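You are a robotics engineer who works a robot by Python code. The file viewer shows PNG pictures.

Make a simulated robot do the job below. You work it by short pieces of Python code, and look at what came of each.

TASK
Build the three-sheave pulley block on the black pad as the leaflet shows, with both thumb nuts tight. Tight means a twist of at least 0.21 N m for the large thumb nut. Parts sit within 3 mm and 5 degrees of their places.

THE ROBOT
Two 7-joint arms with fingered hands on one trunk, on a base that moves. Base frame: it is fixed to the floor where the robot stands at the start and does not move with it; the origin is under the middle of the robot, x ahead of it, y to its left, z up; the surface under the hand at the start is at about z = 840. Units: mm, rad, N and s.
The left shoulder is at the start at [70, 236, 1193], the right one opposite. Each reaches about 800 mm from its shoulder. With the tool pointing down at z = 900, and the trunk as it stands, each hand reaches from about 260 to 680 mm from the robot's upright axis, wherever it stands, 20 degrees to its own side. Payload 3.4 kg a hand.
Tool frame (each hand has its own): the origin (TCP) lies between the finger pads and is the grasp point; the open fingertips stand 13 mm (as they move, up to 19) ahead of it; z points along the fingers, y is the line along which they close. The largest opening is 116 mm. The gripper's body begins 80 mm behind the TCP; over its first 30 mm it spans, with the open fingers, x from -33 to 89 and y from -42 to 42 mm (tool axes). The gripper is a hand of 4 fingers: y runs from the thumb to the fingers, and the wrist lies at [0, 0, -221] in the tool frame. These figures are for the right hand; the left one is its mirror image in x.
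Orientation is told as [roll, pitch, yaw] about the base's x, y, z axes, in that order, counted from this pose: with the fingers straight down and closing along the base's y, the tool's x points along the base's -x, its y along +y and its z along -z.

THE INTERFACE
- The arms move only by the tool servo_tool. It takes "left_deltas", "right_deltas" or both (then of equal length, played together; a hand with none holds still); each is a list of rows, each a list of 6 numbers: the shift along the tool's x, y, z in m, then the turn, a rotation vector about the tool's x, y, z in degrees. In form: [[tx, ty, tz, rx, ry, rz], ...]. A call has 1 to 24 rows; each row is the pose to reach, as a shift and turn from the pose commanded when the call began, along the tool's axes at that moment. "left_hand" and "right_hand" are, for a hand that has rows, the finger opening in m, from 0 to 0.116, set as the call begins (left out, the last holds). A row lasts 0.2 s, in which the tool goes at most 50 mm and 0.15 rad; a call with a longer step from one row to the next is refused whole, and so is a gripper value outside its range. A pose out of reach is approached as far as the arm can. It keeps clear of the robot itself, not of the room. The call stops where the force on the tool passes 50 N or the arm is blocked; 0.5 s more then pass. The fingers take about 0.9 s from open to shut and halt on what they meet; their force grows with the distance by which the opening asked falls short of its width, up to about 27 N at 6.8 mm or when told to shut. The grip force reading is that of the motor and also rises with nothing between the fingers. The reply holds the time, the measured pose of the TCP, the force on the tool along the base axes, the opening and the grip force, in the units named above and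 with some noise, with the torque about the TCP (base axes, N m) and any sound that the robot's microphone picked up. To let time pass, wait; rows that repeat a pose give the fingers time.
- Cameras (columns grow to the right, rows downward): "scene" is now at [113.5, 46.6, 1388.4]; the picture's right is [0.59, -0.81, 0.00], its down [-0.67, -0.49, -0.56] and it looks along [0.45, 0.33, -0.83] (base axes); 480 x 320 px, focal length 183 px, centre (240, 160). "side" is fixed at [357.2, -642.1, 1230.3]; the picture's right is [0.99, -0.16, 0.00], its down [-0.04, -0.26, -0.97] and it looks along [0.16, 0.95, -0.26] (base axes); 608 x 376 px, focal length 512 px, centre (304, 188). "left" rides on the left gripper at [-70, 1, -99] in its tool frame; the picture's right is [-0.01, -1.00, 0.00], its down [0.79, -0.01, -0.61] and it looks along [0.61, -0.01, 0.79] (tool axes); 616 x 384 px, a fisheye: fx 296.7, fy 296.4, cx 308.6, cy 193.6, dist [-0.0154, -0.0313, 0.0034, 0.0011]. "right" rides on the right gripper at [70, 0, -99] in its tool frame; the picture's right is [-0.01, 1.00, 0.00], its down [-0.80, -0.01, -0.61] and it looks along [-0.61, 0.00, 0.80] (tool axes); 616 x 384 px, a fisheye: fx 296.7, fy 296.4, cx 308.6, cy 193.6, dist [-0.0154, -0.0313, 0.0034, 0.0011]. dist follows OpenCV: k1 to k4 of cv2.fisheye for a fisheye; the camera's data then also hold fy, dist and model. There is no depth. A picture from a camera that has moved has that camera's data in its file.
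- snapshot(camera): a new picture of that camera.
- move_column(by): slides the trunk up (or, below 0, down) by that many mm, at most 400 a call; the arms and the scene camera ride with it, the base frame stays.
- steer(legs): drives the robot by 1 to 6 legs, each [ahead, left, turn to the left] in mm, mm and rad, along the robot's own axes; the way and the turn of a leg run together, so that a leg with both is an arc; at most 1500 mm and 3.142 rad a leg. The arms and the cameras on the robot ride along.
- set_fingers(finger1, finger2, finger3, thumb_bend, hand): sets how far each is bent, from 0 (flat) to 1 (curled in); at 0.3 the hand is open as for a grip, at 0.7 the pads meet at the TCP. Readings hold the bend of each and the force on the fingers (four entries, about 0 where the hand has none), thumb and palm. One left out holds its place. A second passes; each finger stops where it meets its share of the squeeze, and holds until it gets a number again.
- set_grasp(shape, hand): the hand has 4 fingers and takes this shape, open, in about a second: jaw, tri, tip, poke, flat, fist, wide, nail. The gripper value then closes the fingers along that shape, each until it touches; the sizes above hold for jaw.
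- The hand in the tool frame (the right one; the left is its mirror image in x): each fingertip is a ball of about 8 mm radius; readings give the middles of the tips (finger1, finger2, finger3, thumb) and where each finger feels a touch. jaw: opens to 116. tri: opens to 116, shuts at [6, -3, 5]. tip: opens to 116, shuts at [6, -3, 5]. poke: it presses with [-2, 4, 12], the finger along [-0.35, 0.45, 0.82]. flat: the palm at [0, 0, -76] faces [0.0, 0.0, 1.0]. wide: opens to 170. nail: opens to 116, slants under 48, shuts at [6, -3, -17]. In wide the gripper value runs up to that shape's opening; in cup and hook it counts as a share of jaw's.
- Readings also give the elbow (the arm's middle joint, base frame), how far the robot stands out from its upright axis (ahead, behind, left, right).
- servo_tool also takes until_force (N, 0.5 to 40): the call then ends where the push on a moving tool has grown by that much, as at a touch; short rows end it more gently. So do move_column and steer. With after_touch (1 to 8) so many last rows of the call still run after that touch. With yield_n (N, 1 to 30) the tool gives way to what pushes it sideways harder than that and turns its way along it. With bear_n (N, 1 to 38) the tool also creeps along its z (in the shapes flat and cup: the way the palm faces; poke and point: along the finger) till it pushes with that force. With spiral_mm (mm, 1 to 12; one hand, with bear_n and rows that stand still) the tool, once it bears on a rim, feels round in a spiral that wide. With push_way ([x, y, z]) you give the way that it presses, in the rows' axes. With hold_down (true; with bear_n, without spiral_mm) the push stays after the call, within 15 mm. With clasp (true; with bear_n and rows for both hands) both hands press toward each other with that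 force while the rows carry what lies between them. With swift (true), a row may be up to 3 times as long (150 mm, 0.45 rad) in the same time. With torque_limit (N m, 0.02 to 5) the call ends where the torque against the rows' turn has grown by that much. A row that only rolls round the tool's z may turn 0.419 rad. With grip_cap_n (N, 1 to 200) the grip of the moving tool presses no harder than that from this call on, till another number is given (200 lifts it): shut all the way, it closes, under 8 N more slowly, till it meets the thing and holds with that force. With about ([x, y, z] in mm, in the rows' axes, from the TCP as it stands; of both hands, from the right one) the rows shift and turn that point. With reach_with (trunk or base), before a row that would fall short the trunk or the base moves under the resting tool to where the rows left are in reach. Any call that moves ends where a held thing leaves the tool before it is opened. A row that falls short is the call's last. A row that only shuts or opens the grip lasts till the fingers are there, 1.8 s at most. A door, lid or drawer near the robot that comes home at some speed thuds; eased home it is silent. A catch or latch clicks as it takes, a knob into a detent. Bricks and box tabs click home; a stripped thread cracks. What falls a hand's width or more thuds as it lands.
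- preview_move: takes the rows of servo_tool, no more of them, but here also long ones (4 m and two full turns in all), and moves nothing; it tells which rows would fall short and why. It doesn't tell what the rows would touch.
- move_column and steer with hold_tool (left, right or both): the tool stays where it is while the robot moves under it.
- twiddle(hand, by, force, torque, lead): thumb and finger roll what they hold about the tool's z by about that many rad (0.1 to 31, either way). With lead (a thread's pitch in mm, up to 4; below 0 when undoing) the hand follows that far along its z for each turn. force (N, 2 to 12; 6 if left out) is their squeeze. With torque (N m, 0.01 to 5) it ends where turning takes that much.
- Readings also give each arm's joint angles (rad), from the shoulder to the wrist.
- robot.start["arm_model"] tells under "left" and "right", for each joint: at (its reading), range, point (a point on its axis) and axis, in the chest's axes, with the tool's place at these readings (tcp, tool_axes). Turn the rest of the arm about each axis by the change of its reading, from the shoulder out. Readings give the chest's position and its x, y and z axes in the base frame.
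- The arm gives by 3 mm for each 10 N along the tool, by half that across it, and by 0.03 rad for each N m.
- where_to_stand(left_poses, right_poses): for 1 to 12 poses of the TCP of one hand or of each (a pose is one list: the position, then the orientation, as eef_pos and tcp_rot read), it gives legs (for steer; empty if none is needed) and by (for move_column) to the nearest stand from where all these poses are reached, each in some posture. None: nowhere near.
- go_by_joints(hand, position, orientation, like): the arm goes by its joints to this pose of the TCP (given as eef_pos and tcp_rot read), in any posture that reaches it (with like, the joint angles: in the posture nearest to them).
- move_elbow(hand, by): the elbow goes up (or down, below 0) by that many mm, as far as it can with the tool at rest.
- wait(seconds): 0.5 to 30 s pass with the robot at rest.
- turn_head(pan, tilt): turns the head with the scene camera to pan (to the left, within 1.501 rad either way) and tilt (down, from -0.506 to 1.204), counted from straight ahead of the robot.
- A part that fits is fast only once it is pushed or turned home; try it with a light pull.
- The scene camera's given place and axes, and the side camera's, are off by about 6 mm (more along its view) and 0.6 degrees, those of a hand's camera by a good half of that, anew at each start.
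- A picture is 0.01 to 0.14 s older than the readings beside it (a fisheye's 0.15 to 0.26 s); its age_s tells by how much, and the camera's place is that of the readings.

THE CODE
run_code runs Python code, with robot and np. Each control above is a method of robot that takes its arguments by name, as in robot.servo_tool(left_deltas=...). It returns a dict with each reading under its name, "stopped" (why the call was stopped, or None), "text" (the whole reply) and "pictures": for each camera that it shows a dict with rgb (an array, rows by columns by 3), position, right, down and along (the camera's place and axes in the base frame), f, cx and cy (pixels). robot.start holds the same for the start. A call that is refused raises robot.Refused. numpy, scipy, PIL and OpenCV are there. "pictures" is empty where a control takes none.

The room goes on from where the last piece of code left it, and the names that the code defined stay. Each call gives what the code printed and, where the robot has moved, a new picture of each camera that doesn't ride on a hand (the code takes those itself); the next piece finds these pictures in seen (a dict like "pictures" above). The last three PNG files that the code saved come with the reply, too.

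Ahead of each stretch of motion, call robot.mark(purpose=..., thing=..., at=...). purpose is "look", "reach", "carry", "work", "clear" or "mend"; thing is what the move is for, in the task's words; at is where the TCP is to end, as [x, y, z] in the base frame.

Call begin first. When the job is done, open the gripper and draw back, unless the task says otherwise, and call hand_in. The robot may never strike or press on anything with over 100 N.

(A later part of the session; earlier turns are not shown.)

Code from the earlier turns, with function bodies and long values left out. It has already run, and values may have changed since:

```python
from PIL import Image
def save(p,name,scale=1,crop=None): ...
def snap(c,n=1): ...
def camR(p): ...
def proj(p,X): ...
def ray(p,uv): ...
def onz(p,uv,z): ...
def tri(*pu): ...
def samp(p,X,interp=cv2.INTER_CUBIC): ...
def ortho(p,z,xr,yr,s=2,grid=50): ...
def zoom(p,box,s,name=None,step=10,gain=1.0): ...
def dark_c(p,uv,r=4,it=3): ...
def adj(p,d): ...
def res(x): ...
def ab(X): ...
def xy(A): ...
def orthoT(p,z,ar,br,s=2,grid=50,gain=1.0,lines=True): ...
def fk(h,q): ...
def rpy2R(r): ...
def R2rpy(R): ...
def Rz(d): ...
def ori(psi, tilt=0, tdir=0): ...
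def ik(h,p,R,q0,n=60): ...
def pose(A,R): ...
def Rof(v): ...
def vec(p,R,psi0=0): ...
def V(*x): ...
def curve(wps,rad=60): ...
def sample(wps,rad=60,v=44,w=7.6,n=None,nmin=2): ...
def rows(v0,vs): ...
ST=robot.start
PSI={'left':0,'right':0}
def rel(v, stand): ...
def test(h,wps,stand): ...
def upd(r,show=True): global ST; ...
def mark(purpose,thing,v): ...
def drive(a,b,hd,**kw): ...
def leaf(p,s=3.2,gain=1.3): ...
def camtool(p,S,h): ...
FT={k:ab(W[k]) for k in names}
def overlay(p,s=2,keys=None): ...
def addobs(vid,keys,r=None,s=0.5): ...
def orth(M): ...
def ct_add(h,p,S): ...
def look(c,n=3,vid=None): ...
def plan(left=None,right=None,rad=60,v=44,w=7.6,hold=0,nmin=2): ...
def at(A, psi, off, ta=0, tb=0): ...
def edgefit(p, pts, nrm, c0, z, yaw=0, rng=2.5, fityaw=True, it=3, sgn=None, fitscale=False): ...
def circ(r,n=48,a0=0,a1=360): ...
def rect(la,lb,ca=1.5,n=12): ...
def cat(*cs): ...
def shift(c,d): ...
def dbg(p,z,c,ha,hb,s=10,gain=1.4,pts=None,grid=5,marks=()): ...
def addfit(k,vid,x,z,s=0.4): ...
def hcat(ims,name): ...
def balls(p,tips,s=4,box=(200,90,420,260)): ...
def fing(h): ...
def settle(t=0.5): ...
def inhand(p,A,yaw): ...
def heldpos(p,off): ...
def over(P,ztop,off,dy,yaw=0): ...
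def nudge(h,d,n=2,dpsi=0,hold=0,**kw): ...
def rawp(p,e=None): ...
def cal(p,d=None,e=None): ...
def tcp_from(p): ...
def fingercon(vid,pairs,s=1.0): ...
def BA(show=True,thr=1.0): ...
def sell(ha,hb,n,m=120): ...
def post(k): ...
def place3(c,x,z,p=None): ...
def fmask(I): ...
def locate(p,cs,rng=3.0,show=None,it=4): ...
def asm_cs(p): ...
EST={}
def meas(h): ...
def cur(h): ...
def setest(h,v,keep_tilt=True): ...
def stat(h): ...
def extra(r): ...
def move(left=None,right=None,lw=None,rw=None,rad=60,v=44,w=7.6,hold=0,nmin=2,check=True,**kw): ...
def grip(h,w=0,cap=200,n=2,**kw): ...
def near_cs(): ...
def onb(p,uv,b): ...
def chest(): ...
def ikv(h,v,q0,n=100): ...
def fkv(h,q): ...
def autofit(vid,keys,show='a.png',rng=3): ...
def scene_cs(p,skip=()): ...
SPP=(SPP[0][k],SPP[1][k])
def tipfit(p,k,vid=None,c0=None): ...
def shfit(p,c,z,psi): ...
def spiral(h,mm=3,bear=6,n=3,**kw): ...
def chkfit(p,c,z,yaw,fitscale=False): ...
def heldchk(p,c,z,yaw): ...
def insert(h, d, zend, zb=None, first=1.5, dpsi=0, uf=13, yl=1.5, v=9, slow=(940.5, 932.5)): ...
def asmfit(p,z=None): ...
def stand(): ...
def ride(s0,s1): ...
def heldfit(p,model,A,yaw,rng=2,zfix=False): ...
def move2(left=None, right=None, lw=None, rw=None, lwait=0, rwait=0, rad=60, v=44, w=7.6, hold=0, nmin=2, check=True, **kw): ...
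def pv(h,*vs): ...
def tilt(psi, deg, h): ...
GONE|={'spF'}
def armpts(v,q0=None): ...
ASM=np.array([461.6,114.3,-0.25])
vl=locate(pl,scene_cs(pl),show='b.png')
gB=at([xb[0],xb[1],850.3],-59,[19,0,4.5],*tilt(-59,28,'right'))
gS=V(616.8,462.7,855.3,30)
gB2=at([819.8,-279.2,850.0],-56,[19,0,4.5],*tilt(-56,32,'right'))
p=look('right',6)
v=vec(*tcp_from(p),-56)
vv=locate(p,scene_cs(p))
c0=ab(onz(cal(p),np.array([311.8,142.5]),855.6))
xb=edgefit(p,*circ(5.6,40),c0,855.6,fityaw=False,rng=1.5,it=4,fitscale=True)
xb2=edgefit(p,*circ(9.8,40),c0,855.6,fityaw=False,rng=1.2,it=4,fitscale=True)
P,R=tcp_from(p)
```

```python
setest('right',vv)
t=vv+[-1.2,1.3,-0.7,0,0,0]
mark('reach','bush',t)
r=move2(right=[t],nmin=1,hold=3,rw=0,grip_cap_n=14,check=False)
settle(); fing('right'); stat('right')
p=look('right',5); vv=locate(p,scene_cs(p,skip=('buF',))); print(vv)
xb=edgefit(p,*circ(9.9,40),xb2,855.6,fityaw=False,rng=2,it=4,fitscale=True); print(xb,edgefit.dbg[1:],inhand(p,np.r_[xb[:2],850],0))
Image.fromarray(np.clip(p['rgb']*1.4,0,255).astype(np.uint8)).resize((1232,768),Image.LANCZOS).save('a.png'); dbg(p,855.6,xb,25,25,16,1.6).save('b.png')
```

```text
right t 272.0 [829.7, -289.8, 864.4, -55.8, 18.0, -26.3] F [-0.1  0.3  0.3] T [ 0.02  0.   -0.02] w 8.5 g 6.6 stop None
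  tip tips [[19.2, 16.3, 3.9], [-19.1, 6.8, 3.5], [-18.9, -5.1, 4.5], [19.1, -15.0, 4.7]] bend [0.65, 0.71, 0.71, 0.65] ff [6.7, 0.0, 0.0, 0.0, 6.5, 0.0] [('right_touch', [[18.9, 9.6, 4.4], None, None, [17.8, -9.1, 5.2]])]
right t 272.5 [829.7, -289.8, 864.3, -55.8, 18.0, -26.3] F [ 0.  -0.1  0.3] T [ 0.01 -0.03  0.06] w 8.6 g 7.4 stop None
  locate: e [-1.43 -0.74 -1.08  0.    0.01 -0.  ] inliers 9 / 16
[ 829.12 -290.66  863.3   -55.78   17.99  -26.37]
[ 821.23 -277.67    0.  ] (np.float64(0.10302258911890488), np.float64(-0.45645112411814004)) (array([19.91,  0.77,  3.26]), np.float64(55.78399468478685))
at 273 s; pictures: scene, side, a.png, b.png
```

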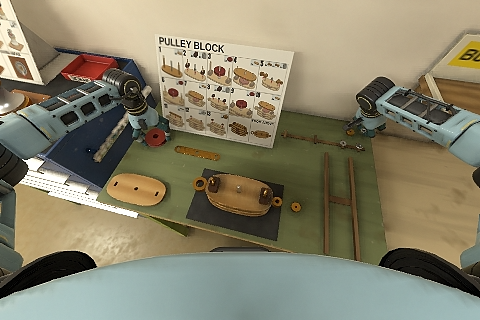

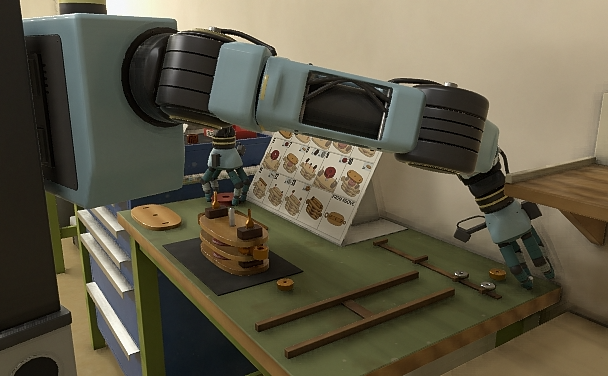

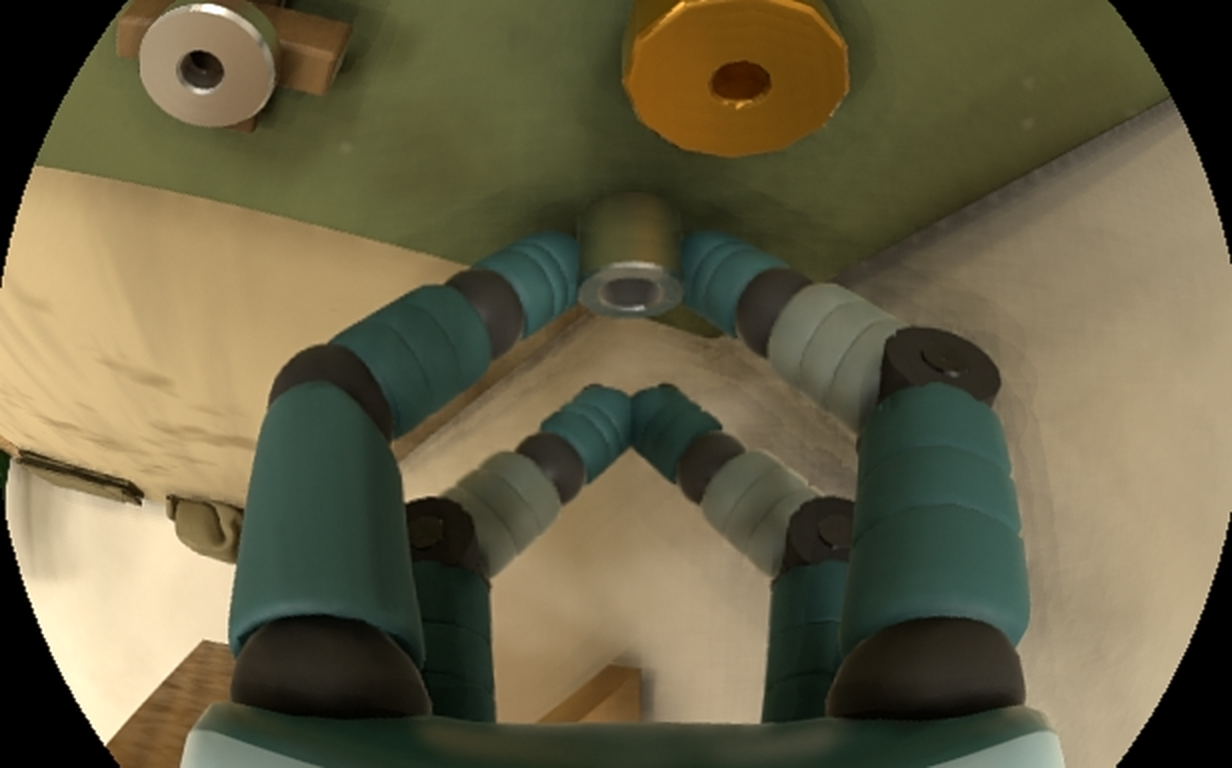

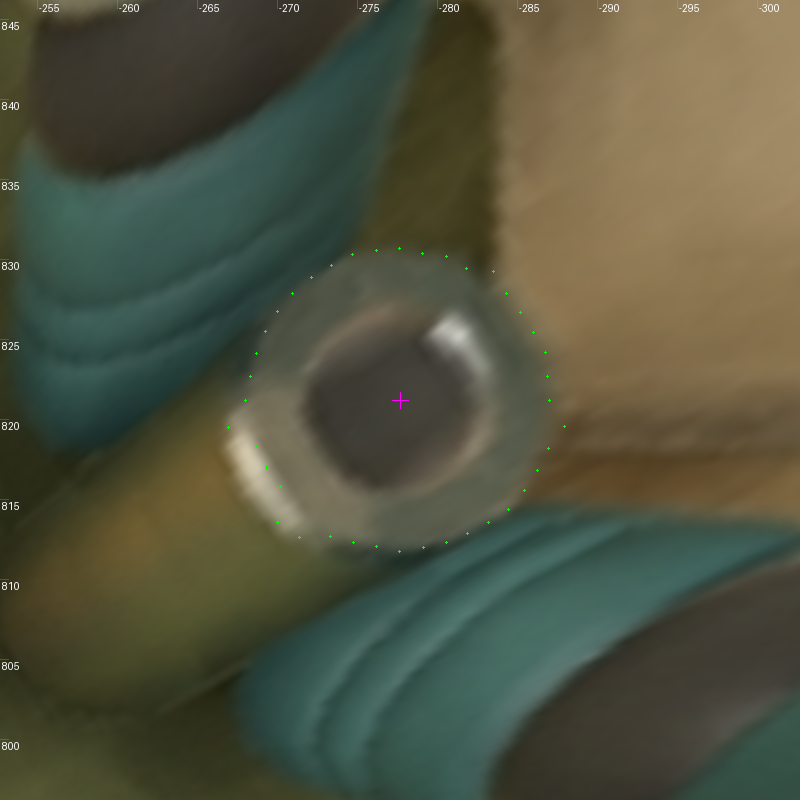

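```python
offB,_=inhand(p,np.r_[xb[:2],855.6],0); print(offB)
setest('right',(vv+cur('right'))/2); GONE|={'buF'}
c=cur('right'); T0=np.hypot(c[4],c[5]); print(c,T0)
def turned(c,dpsi):
    M=Rz(dpsi)[:2,:2]; return np.r_[c[3]+dpsi,M@c[4:]]
o=turned(c,20); hb=at([ASM[0],ASM[1],965.5],o[0],offB,*o[1:]); print(hb)
mark('carry','bush',hb)
r=move2(right=[c+[-10,10,45,0,0,0],np.r_[720,-170,975,turned(c,5)],np.r_[hb[0]+15,hb[1]-15,1005,o],hb],rad=35,hold=2)
fing('right')
p=look('right',5); v=locate(p,asm_cs(p)+scene_cs(p),show='a.png'); print(v,heldpos(p,offB)); y=asmfit(p)
zoom(look('side',3),(190,160,290,260),9,'b.png',gain=1.3)
```

```text
[16.95  0.77 -1.49]
[ 828.82 -290.54  863.75  -55.77   18.06  -26.29] 31.89623279633872
[473.46 104.79 973.19 -35.77  25.96 -18.53]
right t 276.8 [475.4, 108.2, 977.2, -35.7, 26.1, -18.5] F [ 0.3  0.2 -0.4] T [0.02 0.   0.  ] w 8.9 g 13.9 stop None
  (estimate reset)
  tip tips [[19.1, 15.2, 4.3], [-18.6, 6.3, 3.9], [-19.0, -4.4, 4.7], [18.8, -13.4, 3.9]] bend [0.65, 0.71, 0.72, 0.65] ff [12.5, 0.0, 0.1, 0.0, 12.4, 0.0] [('right_touch', [[18.9, 10.6, 3.9], None, None, [17.3, -7.6, 4.0]])]
  locate: e [-0.89 -0.25  0.38  0.    0.02 -0.01] inliers 82 / 107
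[475.21 109.02 977.17 -35.7   26.05 -18.45] [463.34 118.51 969.47]
  cheek [461.57 113.94   0.2 ] 0.2
at 277 s; pictures: scene, side, a.png, b.png
```

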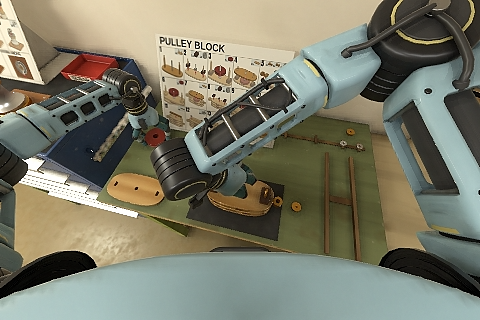

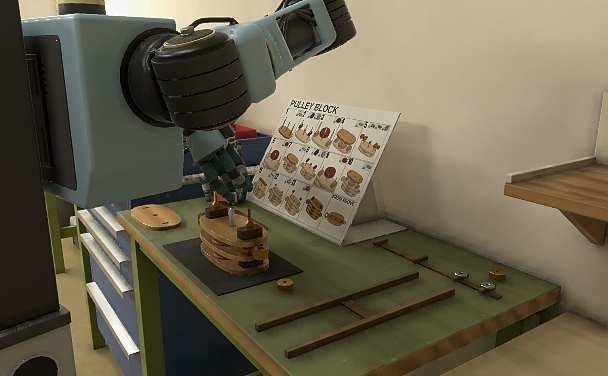

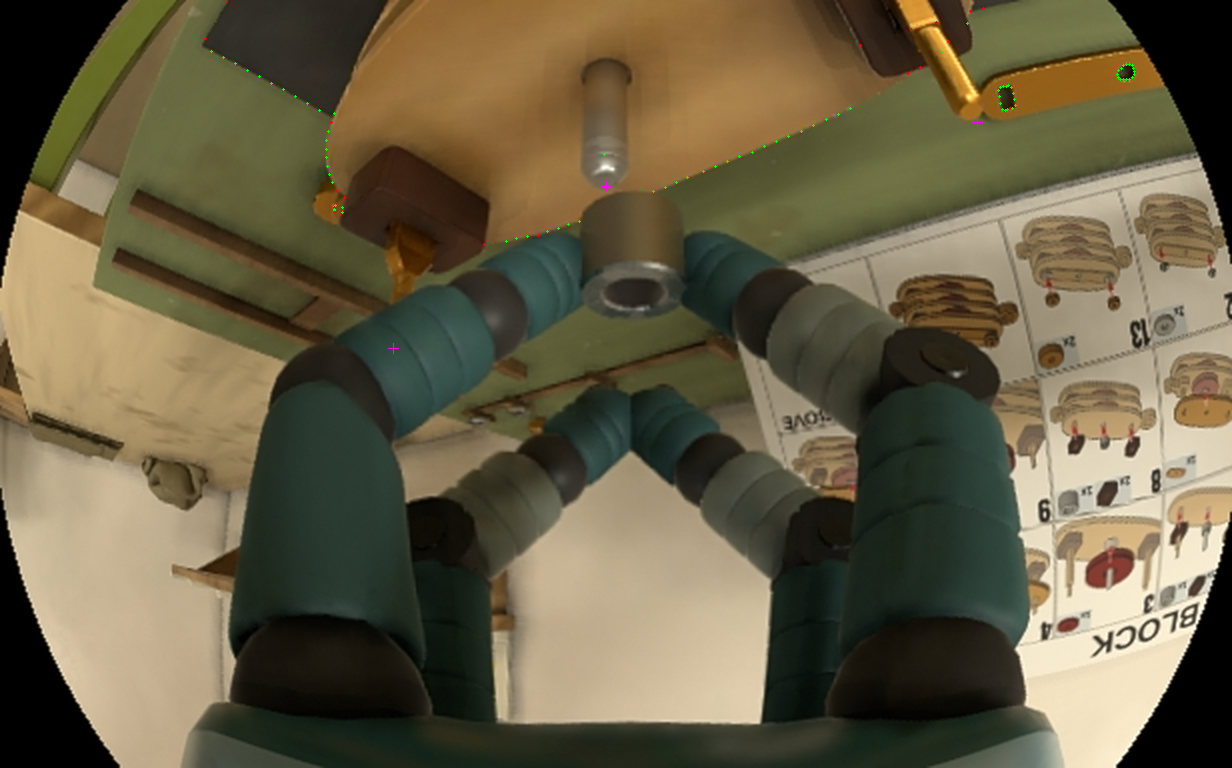

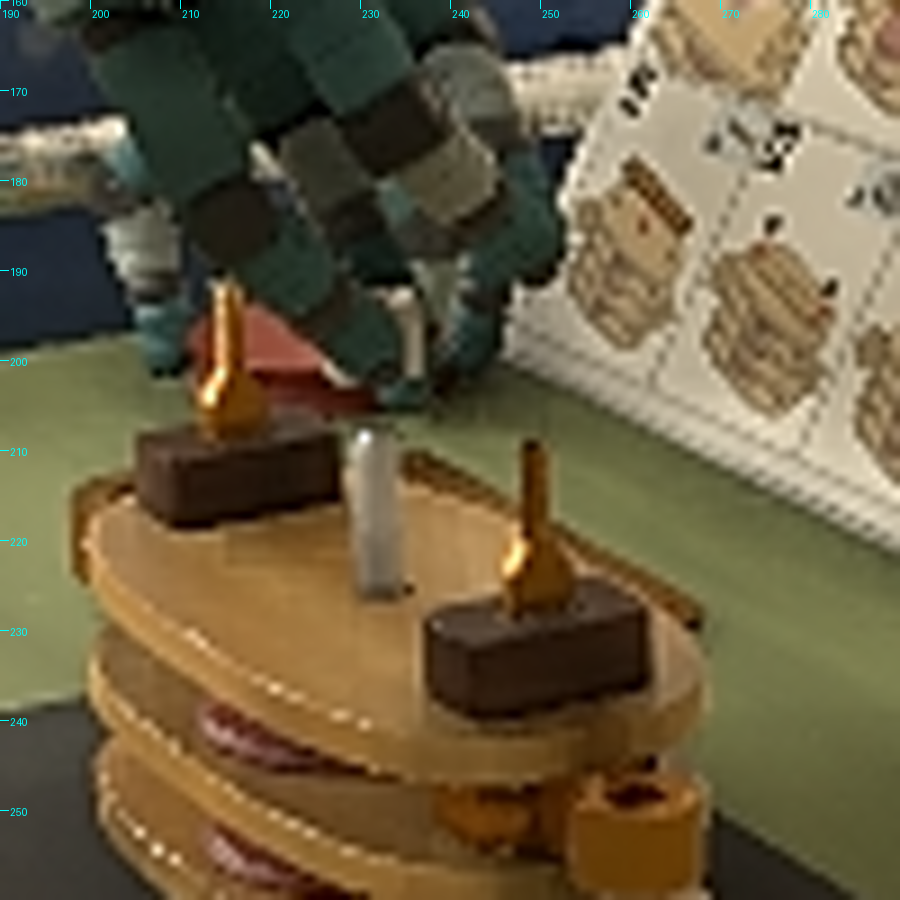

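```python
q=cal(p); hp=heldpos(p,offB)
xb=edgefit(p,*circ(9.8,40),hp,hp[2],fityaw=False,rng=1.6,it=4,fitscale=True); print('top',xb,edgefit.dbg[1:]); im1=dbg(p,hp[2],xb,18,18,12,1.8)
cd=ab(q['position'])[:2]-hp[:2]; an=np.degrees(np.arctan2(cd[1],cd[0])); print(an,ab(q['position']))
xb2=edgefit(p,*circ(9.8,24,an-75,an+75),xb,hp[2]-15.5,fityaw=False,rng=1.6,it=4); print('bottom',xb2,edgefit.dbg[1:]); im2=dbg(p,hp[2]-15.5,xb2,18,18,12,1.8)
xa=edgefit(p,*circ(6.2,24,an-80,an+80),ASM,905.6,fityaw=False,rng=1.6,it=4); print('axle foot',xa,edgefit.dbg[1:]); im3=dbg(p,905.6,xa,18,18,12,1.8)
im4=dbg(p,941.4,ASM,18,18,12,1.5,pts=[])
im=Image.new('RGB',(864,864)); [im.paste(i,(432*(k%2),432*(k//2))) for k,i in enumerate((im1,im2,im3,im4))]; im.save('a.png')
```

```text
top [463.7  119.02   0.  ] (np.float64(0.12001297048883616), np.float64(-0.34264708558280005))
145.01599094222198 [ 387.4   171.65 1022.18]
bottom [463.04 119.35   0.  ] (np.float64(0.04989176048886456), np.float64(0.0))
axle foot [462.18 113.45   0.  ] (np.float64(0.09441038671139226), np.float64(0.0))
at 277 s; pictures: a.png
```

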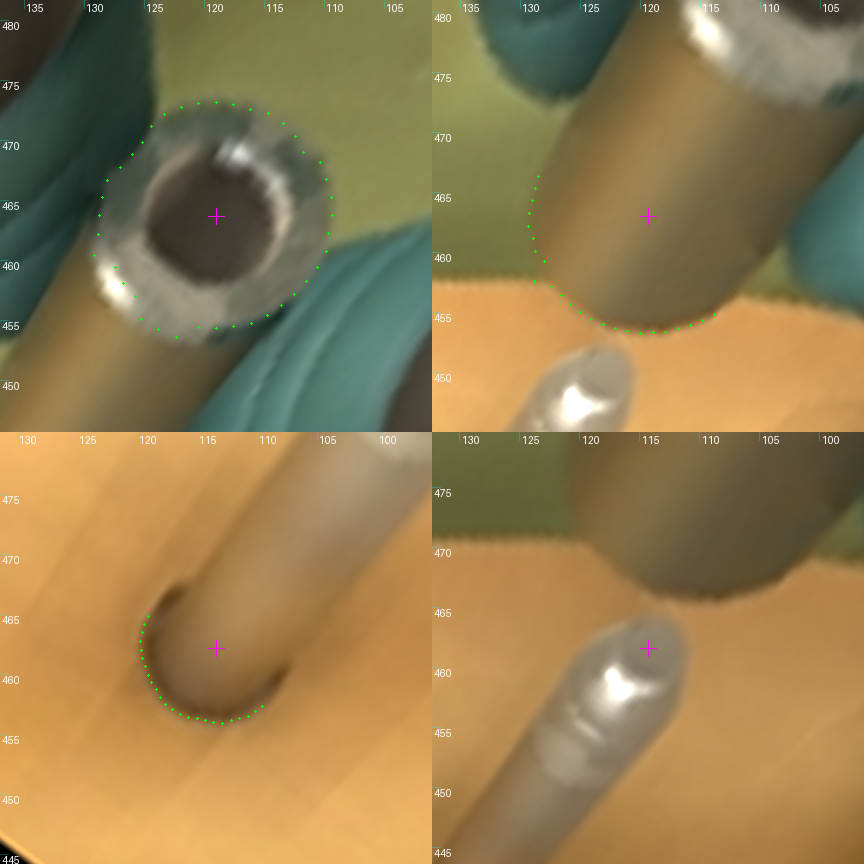

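```python
setest('right',v)
mark('carry','bush',V(473.5,104,929))
r=insert('right',np.array([-1.7,-5.0]),929.2,zb=953.7,first=4,uf=10,slow=(941.5,935))
p=look('right',3); Image.fromarray(np.clip(p['rgb']*1.3,0,255).astype(np.uint8)).resize((1232,768),Image.LANCZOS).save('a.png')
zoom(look('side',3),(190,160,290,260),9,'b.png',gain=1.3)
```

```text
right t 280.6 [473.9, 103.0, 930.2, -35.8, 26.1, -18.5] F [ 0.8 -1.2  4.4] T [ 0.06 -0.02 -0.01] w 9.0 g 13.5 stop None
  tip tips [[19.1, 15.2, 4.3], [-18.6, 6.3, 3.9], [-19.0, -4.4, 4.7], [18.8, -13.4, 3.9]] bend [0.65, 0.71, 0.72, 0.65] ff [15.8, 0.0, 0.0, 0.0, 13.9, 0.0] [('right_touch', [[20.0, 11.4, 5.0], None, None, [18.8, -8.5, 4.0]])]
at 281 s; pictures: scene, side, a.png, b.png
```

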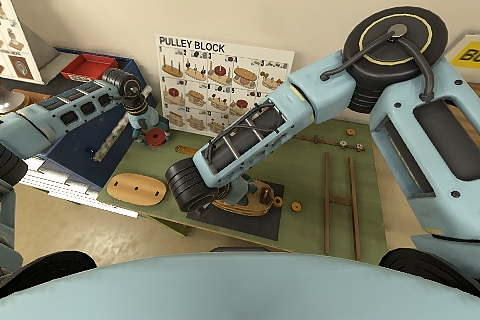

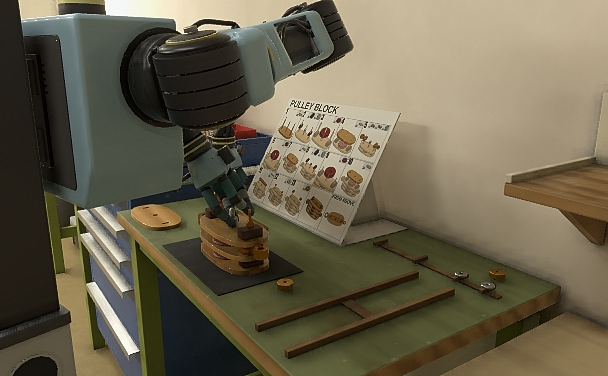

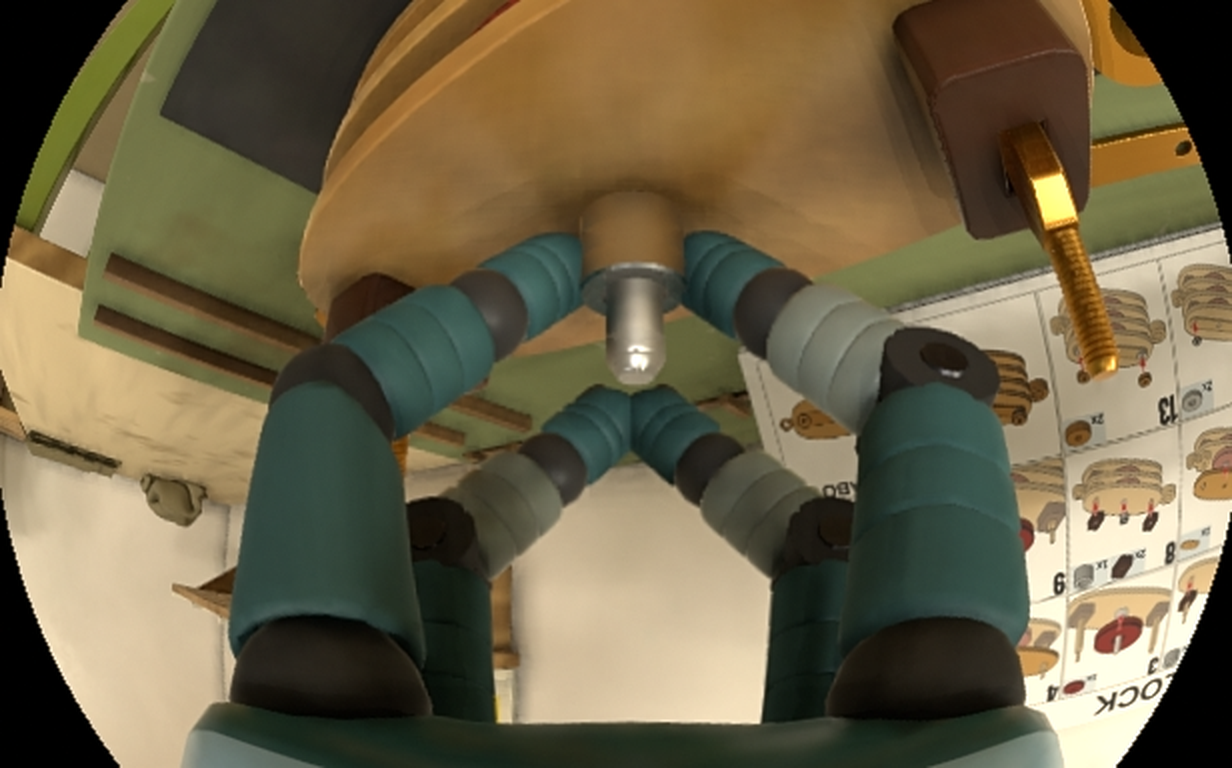

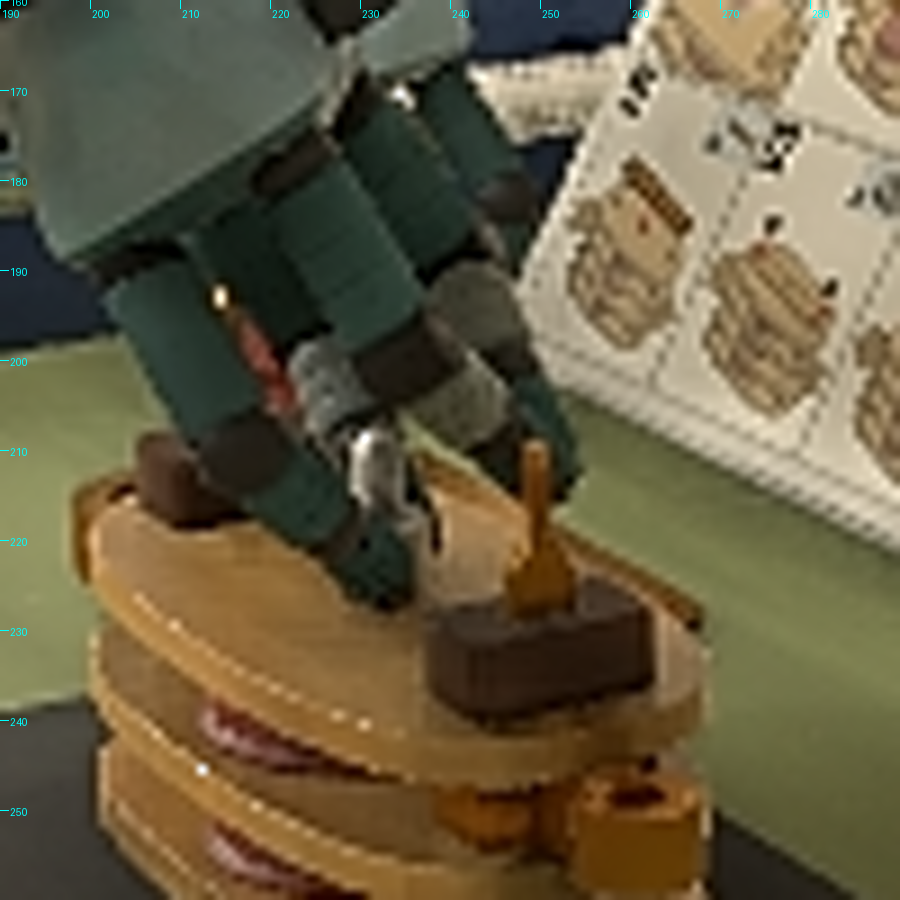

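```python
v=locate(p,asm_cs(p)+scene_cs(p)); y=asmfit(p); print(v)
pl=look('left',4); vl=locate(pl,scene_cs(pl,skip=('shL2',))); xs=shfit(pl,FT['shL2'],855.5,0); offS,_=inhand(pl,np.r_[xs[:2]+[0.2,0.1],855.5],0); print(vl,offS)
GONE|={'shL2'}
mark('clear','bush',cur('right')+[0,0,120,0,0,0])
grip('right',34,cap=16,n=2)
r=upd(robot.move_column(by=120)); extra(r)
for h in ('left','right'): setest(h,stat(h))
fing('left')
```

```text
locate: e [-0.59 -0.38  1.6  -0.03  0.02  0.02] inliers 40 / 88
  cheek [462.03 113.01   0.16] 0.29
[473.56 102.68 932.55 -35.75  26.07 -18.56]
  locate: e [ 1.05 -0.86  0.12 -0.01 -0.01  0.01] inliers 3 / 11
  hole [617.12 465.85   0.  ] (np.float64(0.05171750109755993), np.float64(0.036929472933344795)) rim [617.82 465.97   0.  ] (np.float64(0.1523901221894854), np.float64(-0.3997274946301121))
[616.67 463.77 853.37  30.05   0.14  -0.14] [-1.66  1.55 -2.13]
right t 282.9 [473.7, 103.3, 929.6, -35.7, 26.0, -18.3] F [ 0.1 -0.1  2.2] T [ 0.05 -0.02  0.01] w 33.9 g 9.9 stop None
  tip tips [[18.9, 25.7, 3.9], [-18.8, 22.8, 4.4], [-19.0, -21.4, 4.1], [18.0, -24.0, 3.6]] bend [0.58, 0.61, 0.61, 0.58] ff [0.6, 0.1, 0.1, 0.0, 0.0, 0.0] [('right_touch', [[22.7, 28.7, 12.7], None, None, None])]
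left t 284.7 [616.0, 465.2, 972.6, 30.1, 0.1, -0.3] F [-0.8  0.2 -1.1] T [ 0.01 -0.03 -0.01] w 63.6 g 16.2 stop None
right t 284.7 [474.0, 103.2, 1049.7, -35.7, 26.1, -18.4] F [-0.3  1.  -0.5] T [-0.02  0.02  0.01] w 33.7 g 0.1 stop None
  tip tips [[-18.3, 42.1, 5.0], [18.4, 41.5, 4.0], [19.3, -38.9, 5.0], [-18.5, -38.3, 4.7]] bend [0.47, 0.47, 0.49, 0.49] ff [15.1, 15.4, 14.4, 0.1, 16.2, 0.0] [('left_touch', [[-17.4, 36.9, 5.4], [17.1, 36.3, 4.9], [16.2, -33.9, 5.2], [-16.4, -34.3, 5.0]])]
at 285 s; pictures: scene, side
```

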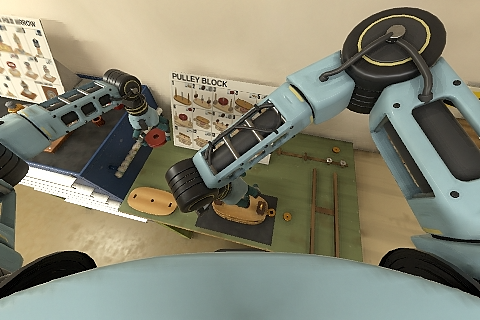

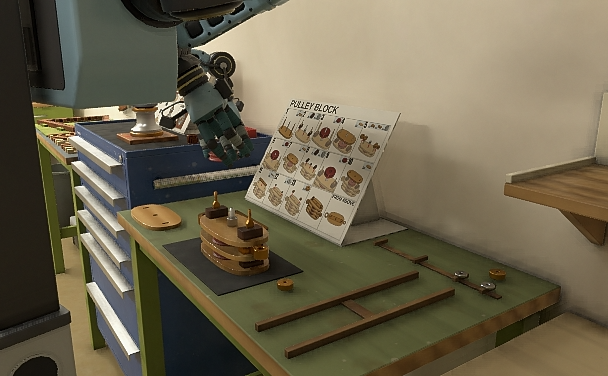

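```python
ASM=np.array([461.7,113.9,0.1])
offS[2]=-0.8
gW=at([742.3,-201.5,853],0,[19,0,4.5],*tilt(0,8,'right')); hW=gW+[0,0,42,0,0,0]
hv=at([ASM[0],ASM[1]+0.3,967.5],80,offS); print(hv,hW)
mark('carry','sheave',hv)
r=move2(left=[V(500,290,988,60),V(hv[0],hv[1]+4,987,80),hv],right=[V(680,-140,1000,-5,12,-4),hW],lwait=2,rad=28,hold=2)
print(np.round(ab(ST['right_elbow'])))
pl=look('left',4); vl=locate(pl,scene_cs(pl),show='a.png'); print(vl); print(heldpos(pl,offS)); y=asmfit(pl)
p=look('right',4); v=locate(p,scene_cs(p),show='b.png'); print(v)
```

```text
[462.94 112.3  966.7   80.     0.     0.  ] [ 760.49 -201.5   902.1     0.      8.     -0.  ]
left t 288.7 [463.7, 110.7, 968.9, 79.9, 0.1, -0.0] F [ 0.  -0.2 -1.2] T [ 0.03 -0.03  0.  ] w 63.4 g 16.0 stop None
right t 288.7 [758.5, -198.2, 901.6, -0.2, 8.2, 0.0] F [-0.   0.  -0.3] T [-0.04  0.02  0.06] w 34.0 g 0.1 stop None
[ 512. -335. 1291.]
  locate: e [-0.96  0.28 -1.58  0.01  0.01 -0.02] inliers 27 / 39
[462.98 111.06 967.    79.84   0.17  -0.01]
[461.75 112.97 967.8 ]
  cheek [462.12 114.29  -0.19] 0.21
  locate: e [-0.49 -0.9  -0.37 -0.01  0.01 -0.01] inliers 11 / 16
[ 757.53 -198.61  901.91   -0.22    8.19   -0.03]
at 289 s; pictures: scene, side, a.png, b.png
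```

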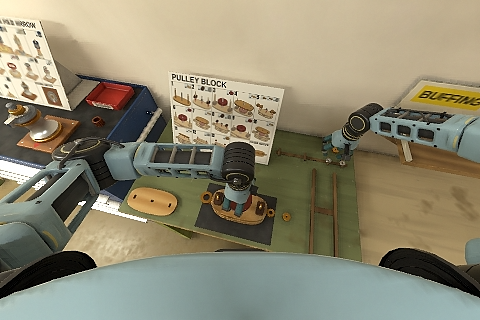

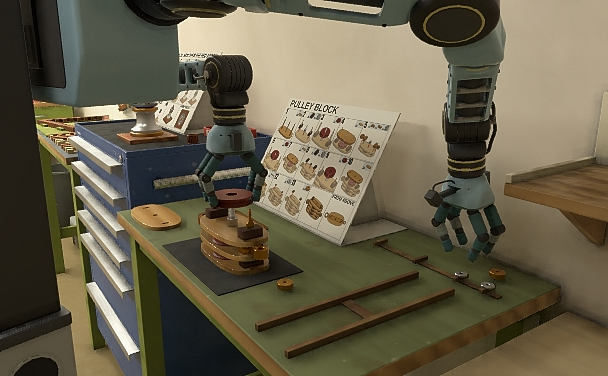

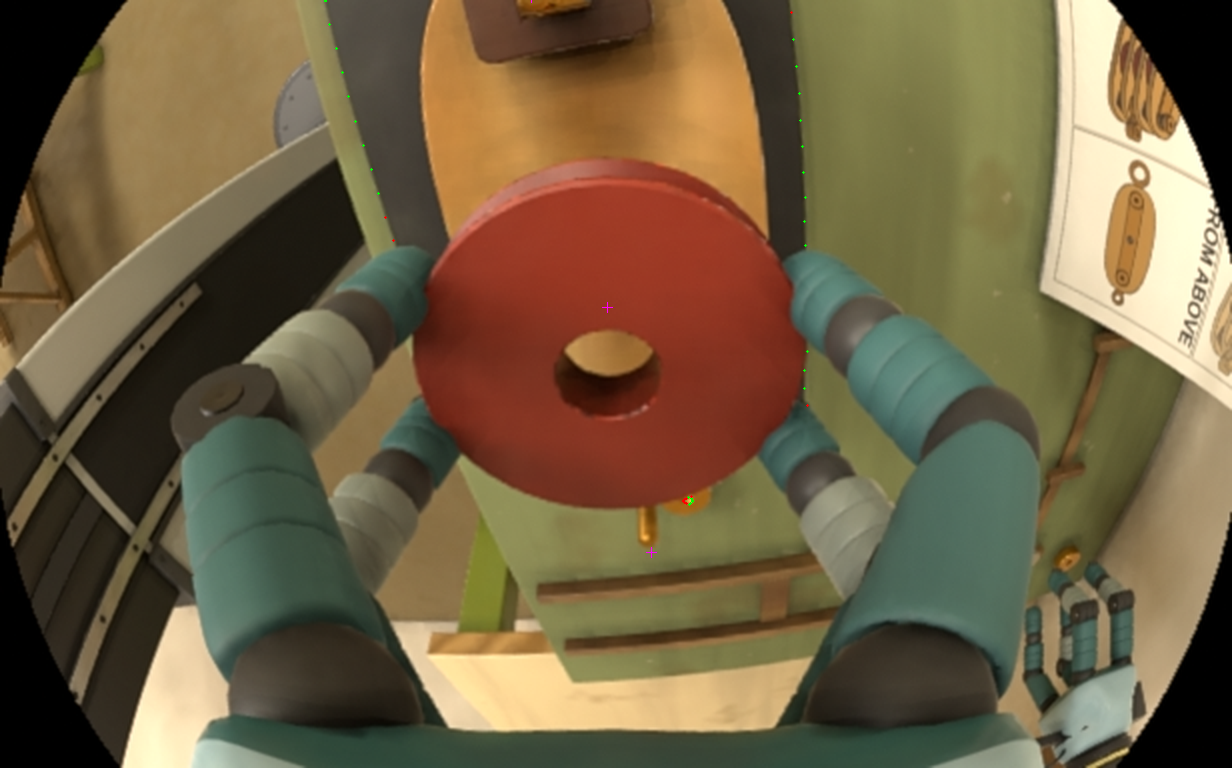

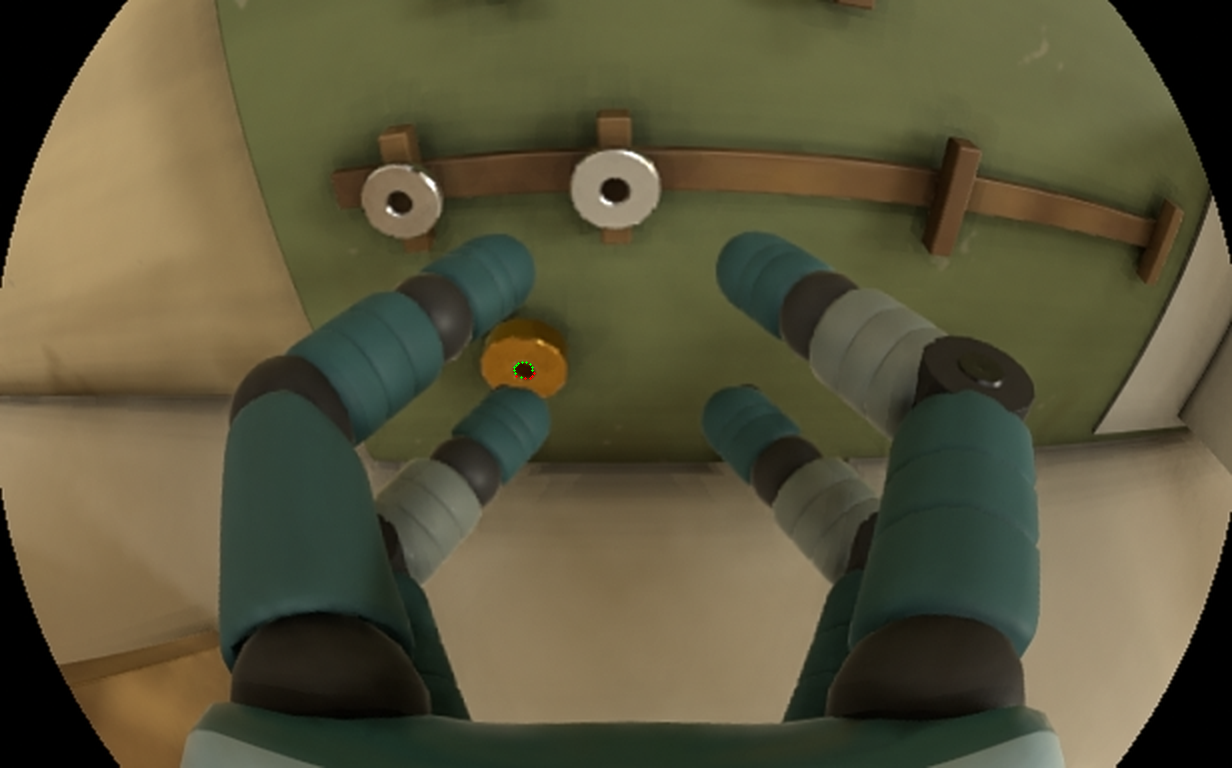

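```python
q=cal(pl); hp=heldpos(pl,offS)
z=hp[2]
for i in range(3):
    xh=edgefit(pl,*circ(39.8,90),hp,z,fityaw=False,fitscale=True,rng=2); s=(39.8+edgefit.dbg[2]+0.15)/39.8; cz=q['position'][2]; z=cz-(cz-z)/s; hp=np.r_[xh[:2],z]
print('z',z); xh=shfit(pl,hp,z,0)
k=SPP[0][:,1]<5
xsp=edgefit(pl,SPP[0][k],SPP[1][k],post('L'),922.3,0,rng=2.5,it=4); print('spacer',xsp,edgefit.dbg[1:]); dbg(pl,922.3,xsp,30,25,14,1.8).save('a.png')
zoom(pl,(300,240,365,285),14,'b.png',gain=1.5)
print('R tip',ab(onz(q,np.array([323.2,270.3]),957.4)))
y=asmfit(pl)
```

```text
z 968.2710847262574
  hole [461.75 112.65   0.  ] (np.float64(0.10370489559882774), np.float64(-0.012797378355484617)) rim [462.11 112.69   0.  ] (np.float64(0.2297503027926725), np.float64(-0.15794053568178618))
spacer [460.79 185.21  -0.19] (np.float64(0.825919463537594), np.float64(0.0))
R tip [460.94  46.   957.4 ]
  cheek [462.12 114.29  -0.19] 0.21
at 289 s; pictures: a.png, b.png
```

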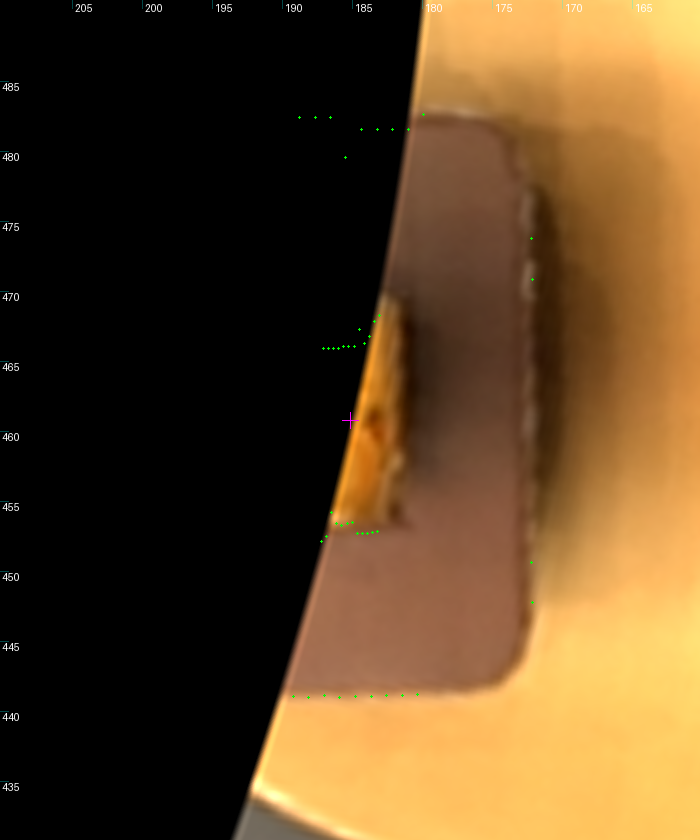

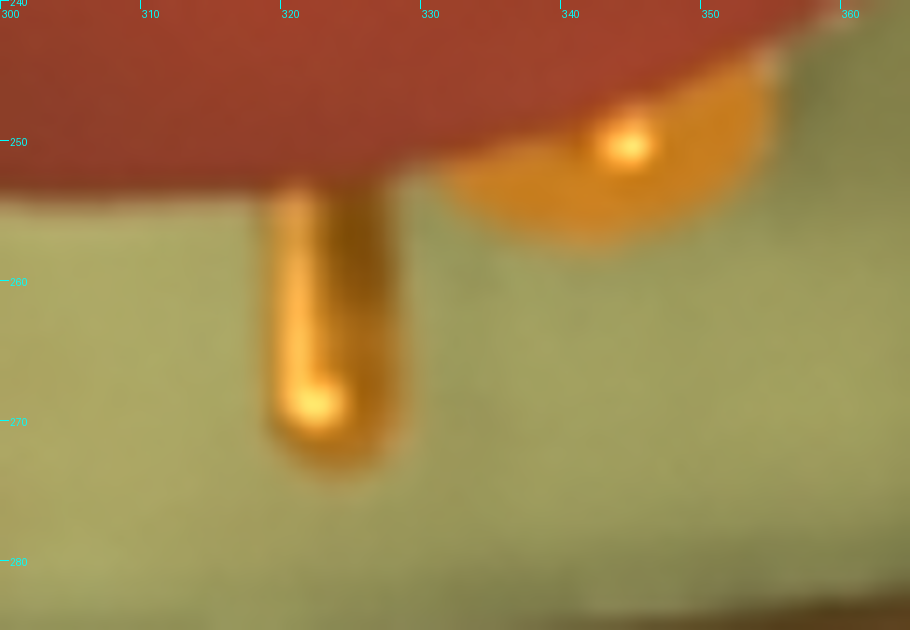

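```python
setest('left',vl)
mark('carry','sheave',V(463,112.6,920))
r=insert('left',np.array([-0.1,1.5]),919.6,zb=952.8,uf=12,slow=(924,918.5))
pl=look('left',3); Image.fromarray(np.clip(pl['rgb']*1.3,0,255).astype(np.uint8)).resize((1232,768),Image.LANCZOS).save('a.png')
zoom(look('side',2),(170,170,300,290),7,'b.png',gain=1.3)
```

```text
left t 292.3 [464.1, 112.1, 937.5, 79.9, -0.0, -0.1] F [-0.4  0.4  1.6] T [-0.01  0.04  0.  ] w 63.2 g 15.6 stop stopped in row 14 (left hand): the force on the tool changed by as much as was asked; the commanded pose now lies on the row's line, as far along as the tool got
["stopped in row 14 (left hand): the force on the tool changed by as much as was asked; the commanded pose now lies on the row's line, as far along as the tool got"]
  tip tips [[-18.3, 42.1, 5.0], [18.4, 41.5, 4.0], [19.3, -38.9, 5.0], [-18.5, -38.3, 4.7]] bend [0.47, 0.48, 0.49, 0.49] ff [15.6, 16.0, 15.2, 0.0, 16.3, 0.0] [('left_touch', [[-16.6, 37.1, 5.5], [17.4, 35.4, 3.4], [17.0, -33.7, 4.8], [-16.5, -34.9, 4.7]])]
at 292 s; pictures: scene, side, a.png, b.png
```

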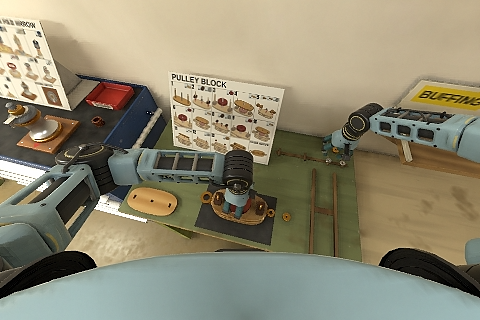

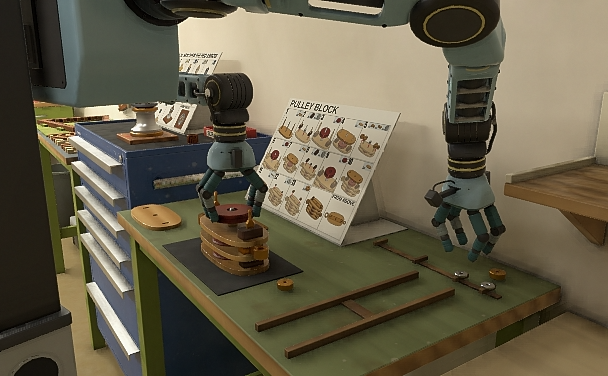

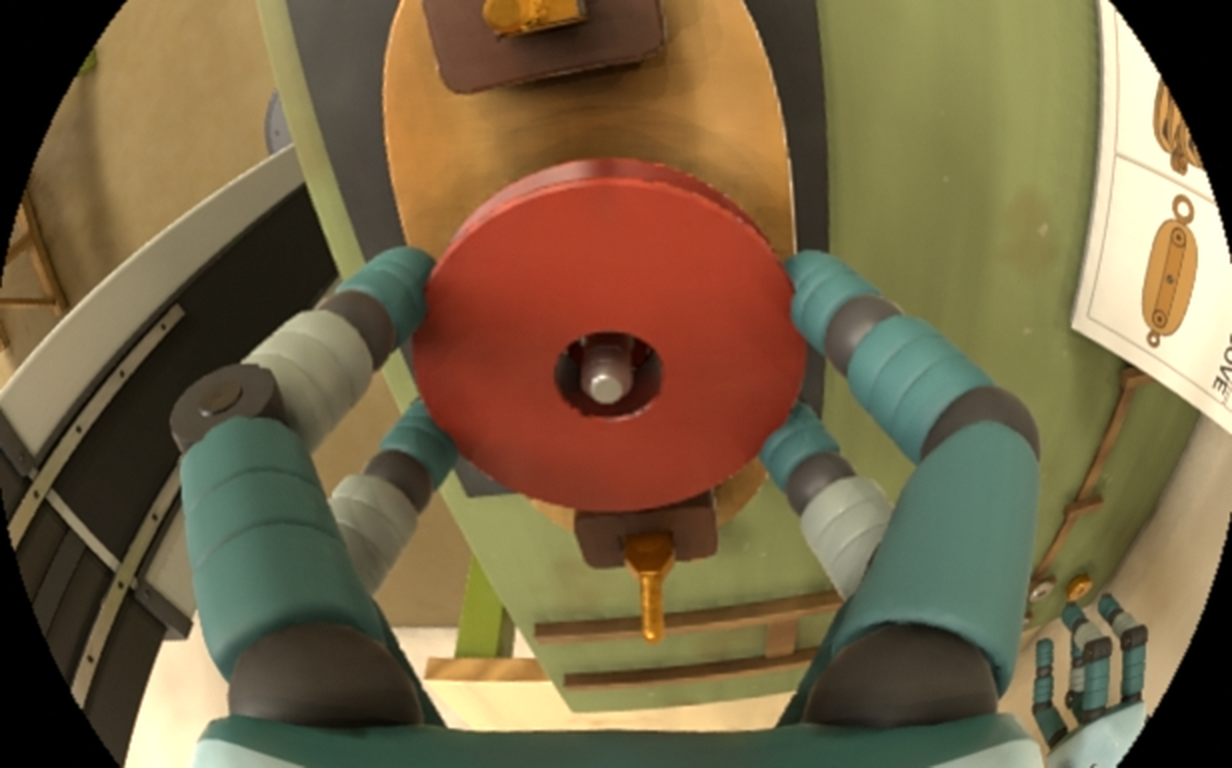

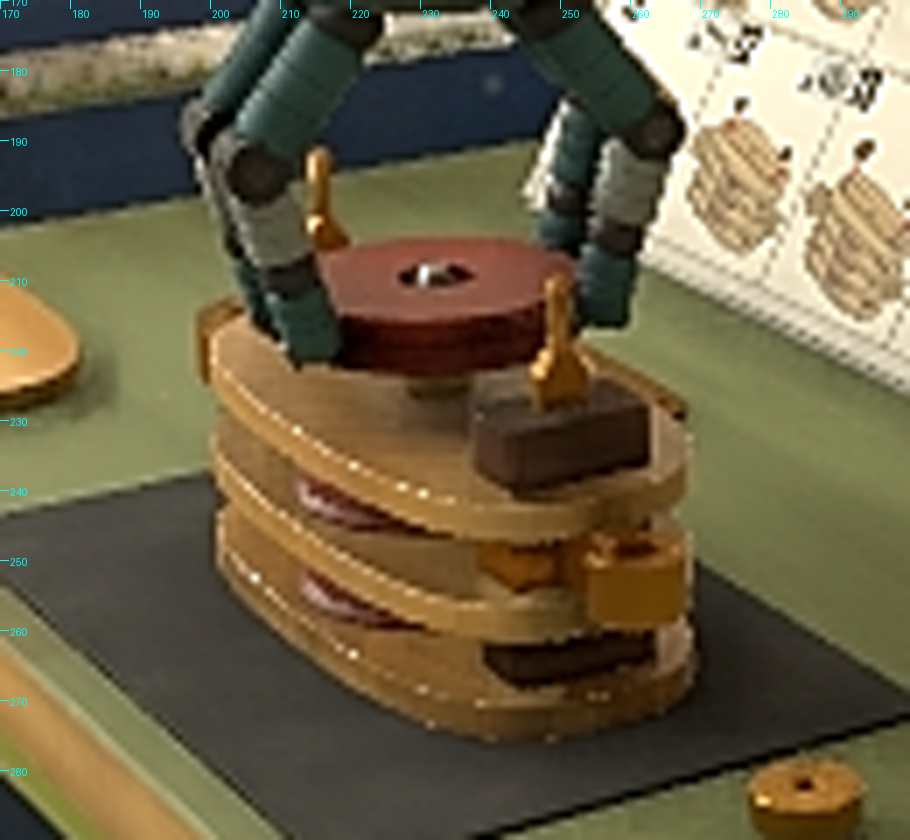

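```python
pl=look('left',6); vl=locate(pl,scene_cs(pl)); print(vl); y=asmfit(pl); q=cal(pl)
zs=vl[2]+1.25
xh=shfit(pl,heldpos(pl,offS),zs,0); im1=dbg(pl,zs,xh,15,15,16,2.0,grid=0)
t,_=tipfit(pl,'C',c0=xh); print('tip',t,edgefit.dbg[1:],zs); im2=dbg(pl,941.4,t,15,15,16,1.3,grid=0,marks=[xh])
im3=dbg(pl,921.4,xh,15,15,16,4,grid=0,pts=circ(10,40)[0]+xh[:2])
im=Image.new('RGB',(1440,480)); [im.paste(i,(480*k,0)) for k,i in enumerate((im1,im2,im3))]; im.save('a.png')
```

```text
locate: e [-0.97 -0.69 -0.86 -0.01  0.01  0.01] inliers 29 / 31
[463.28 111.34 936.18  79.97  -0.    -0.12]
  cheek [462.38 113.83  -0.38] 0.5
  hole [462.15 112.69   0.  ] (np.float64(0.12312186149124475), np.float64(0.08698854407220263)) rim [462.28 112.08   0.  ] (np.float64(0.29563699838220603), np.float64(-0.04311316765585611))
tip [461.97 112.67   0.  ] (np.float64(0.25389782408416045), np.float64(0.0)) 937.4311254030915
at 292 s; pictures: a.png
```

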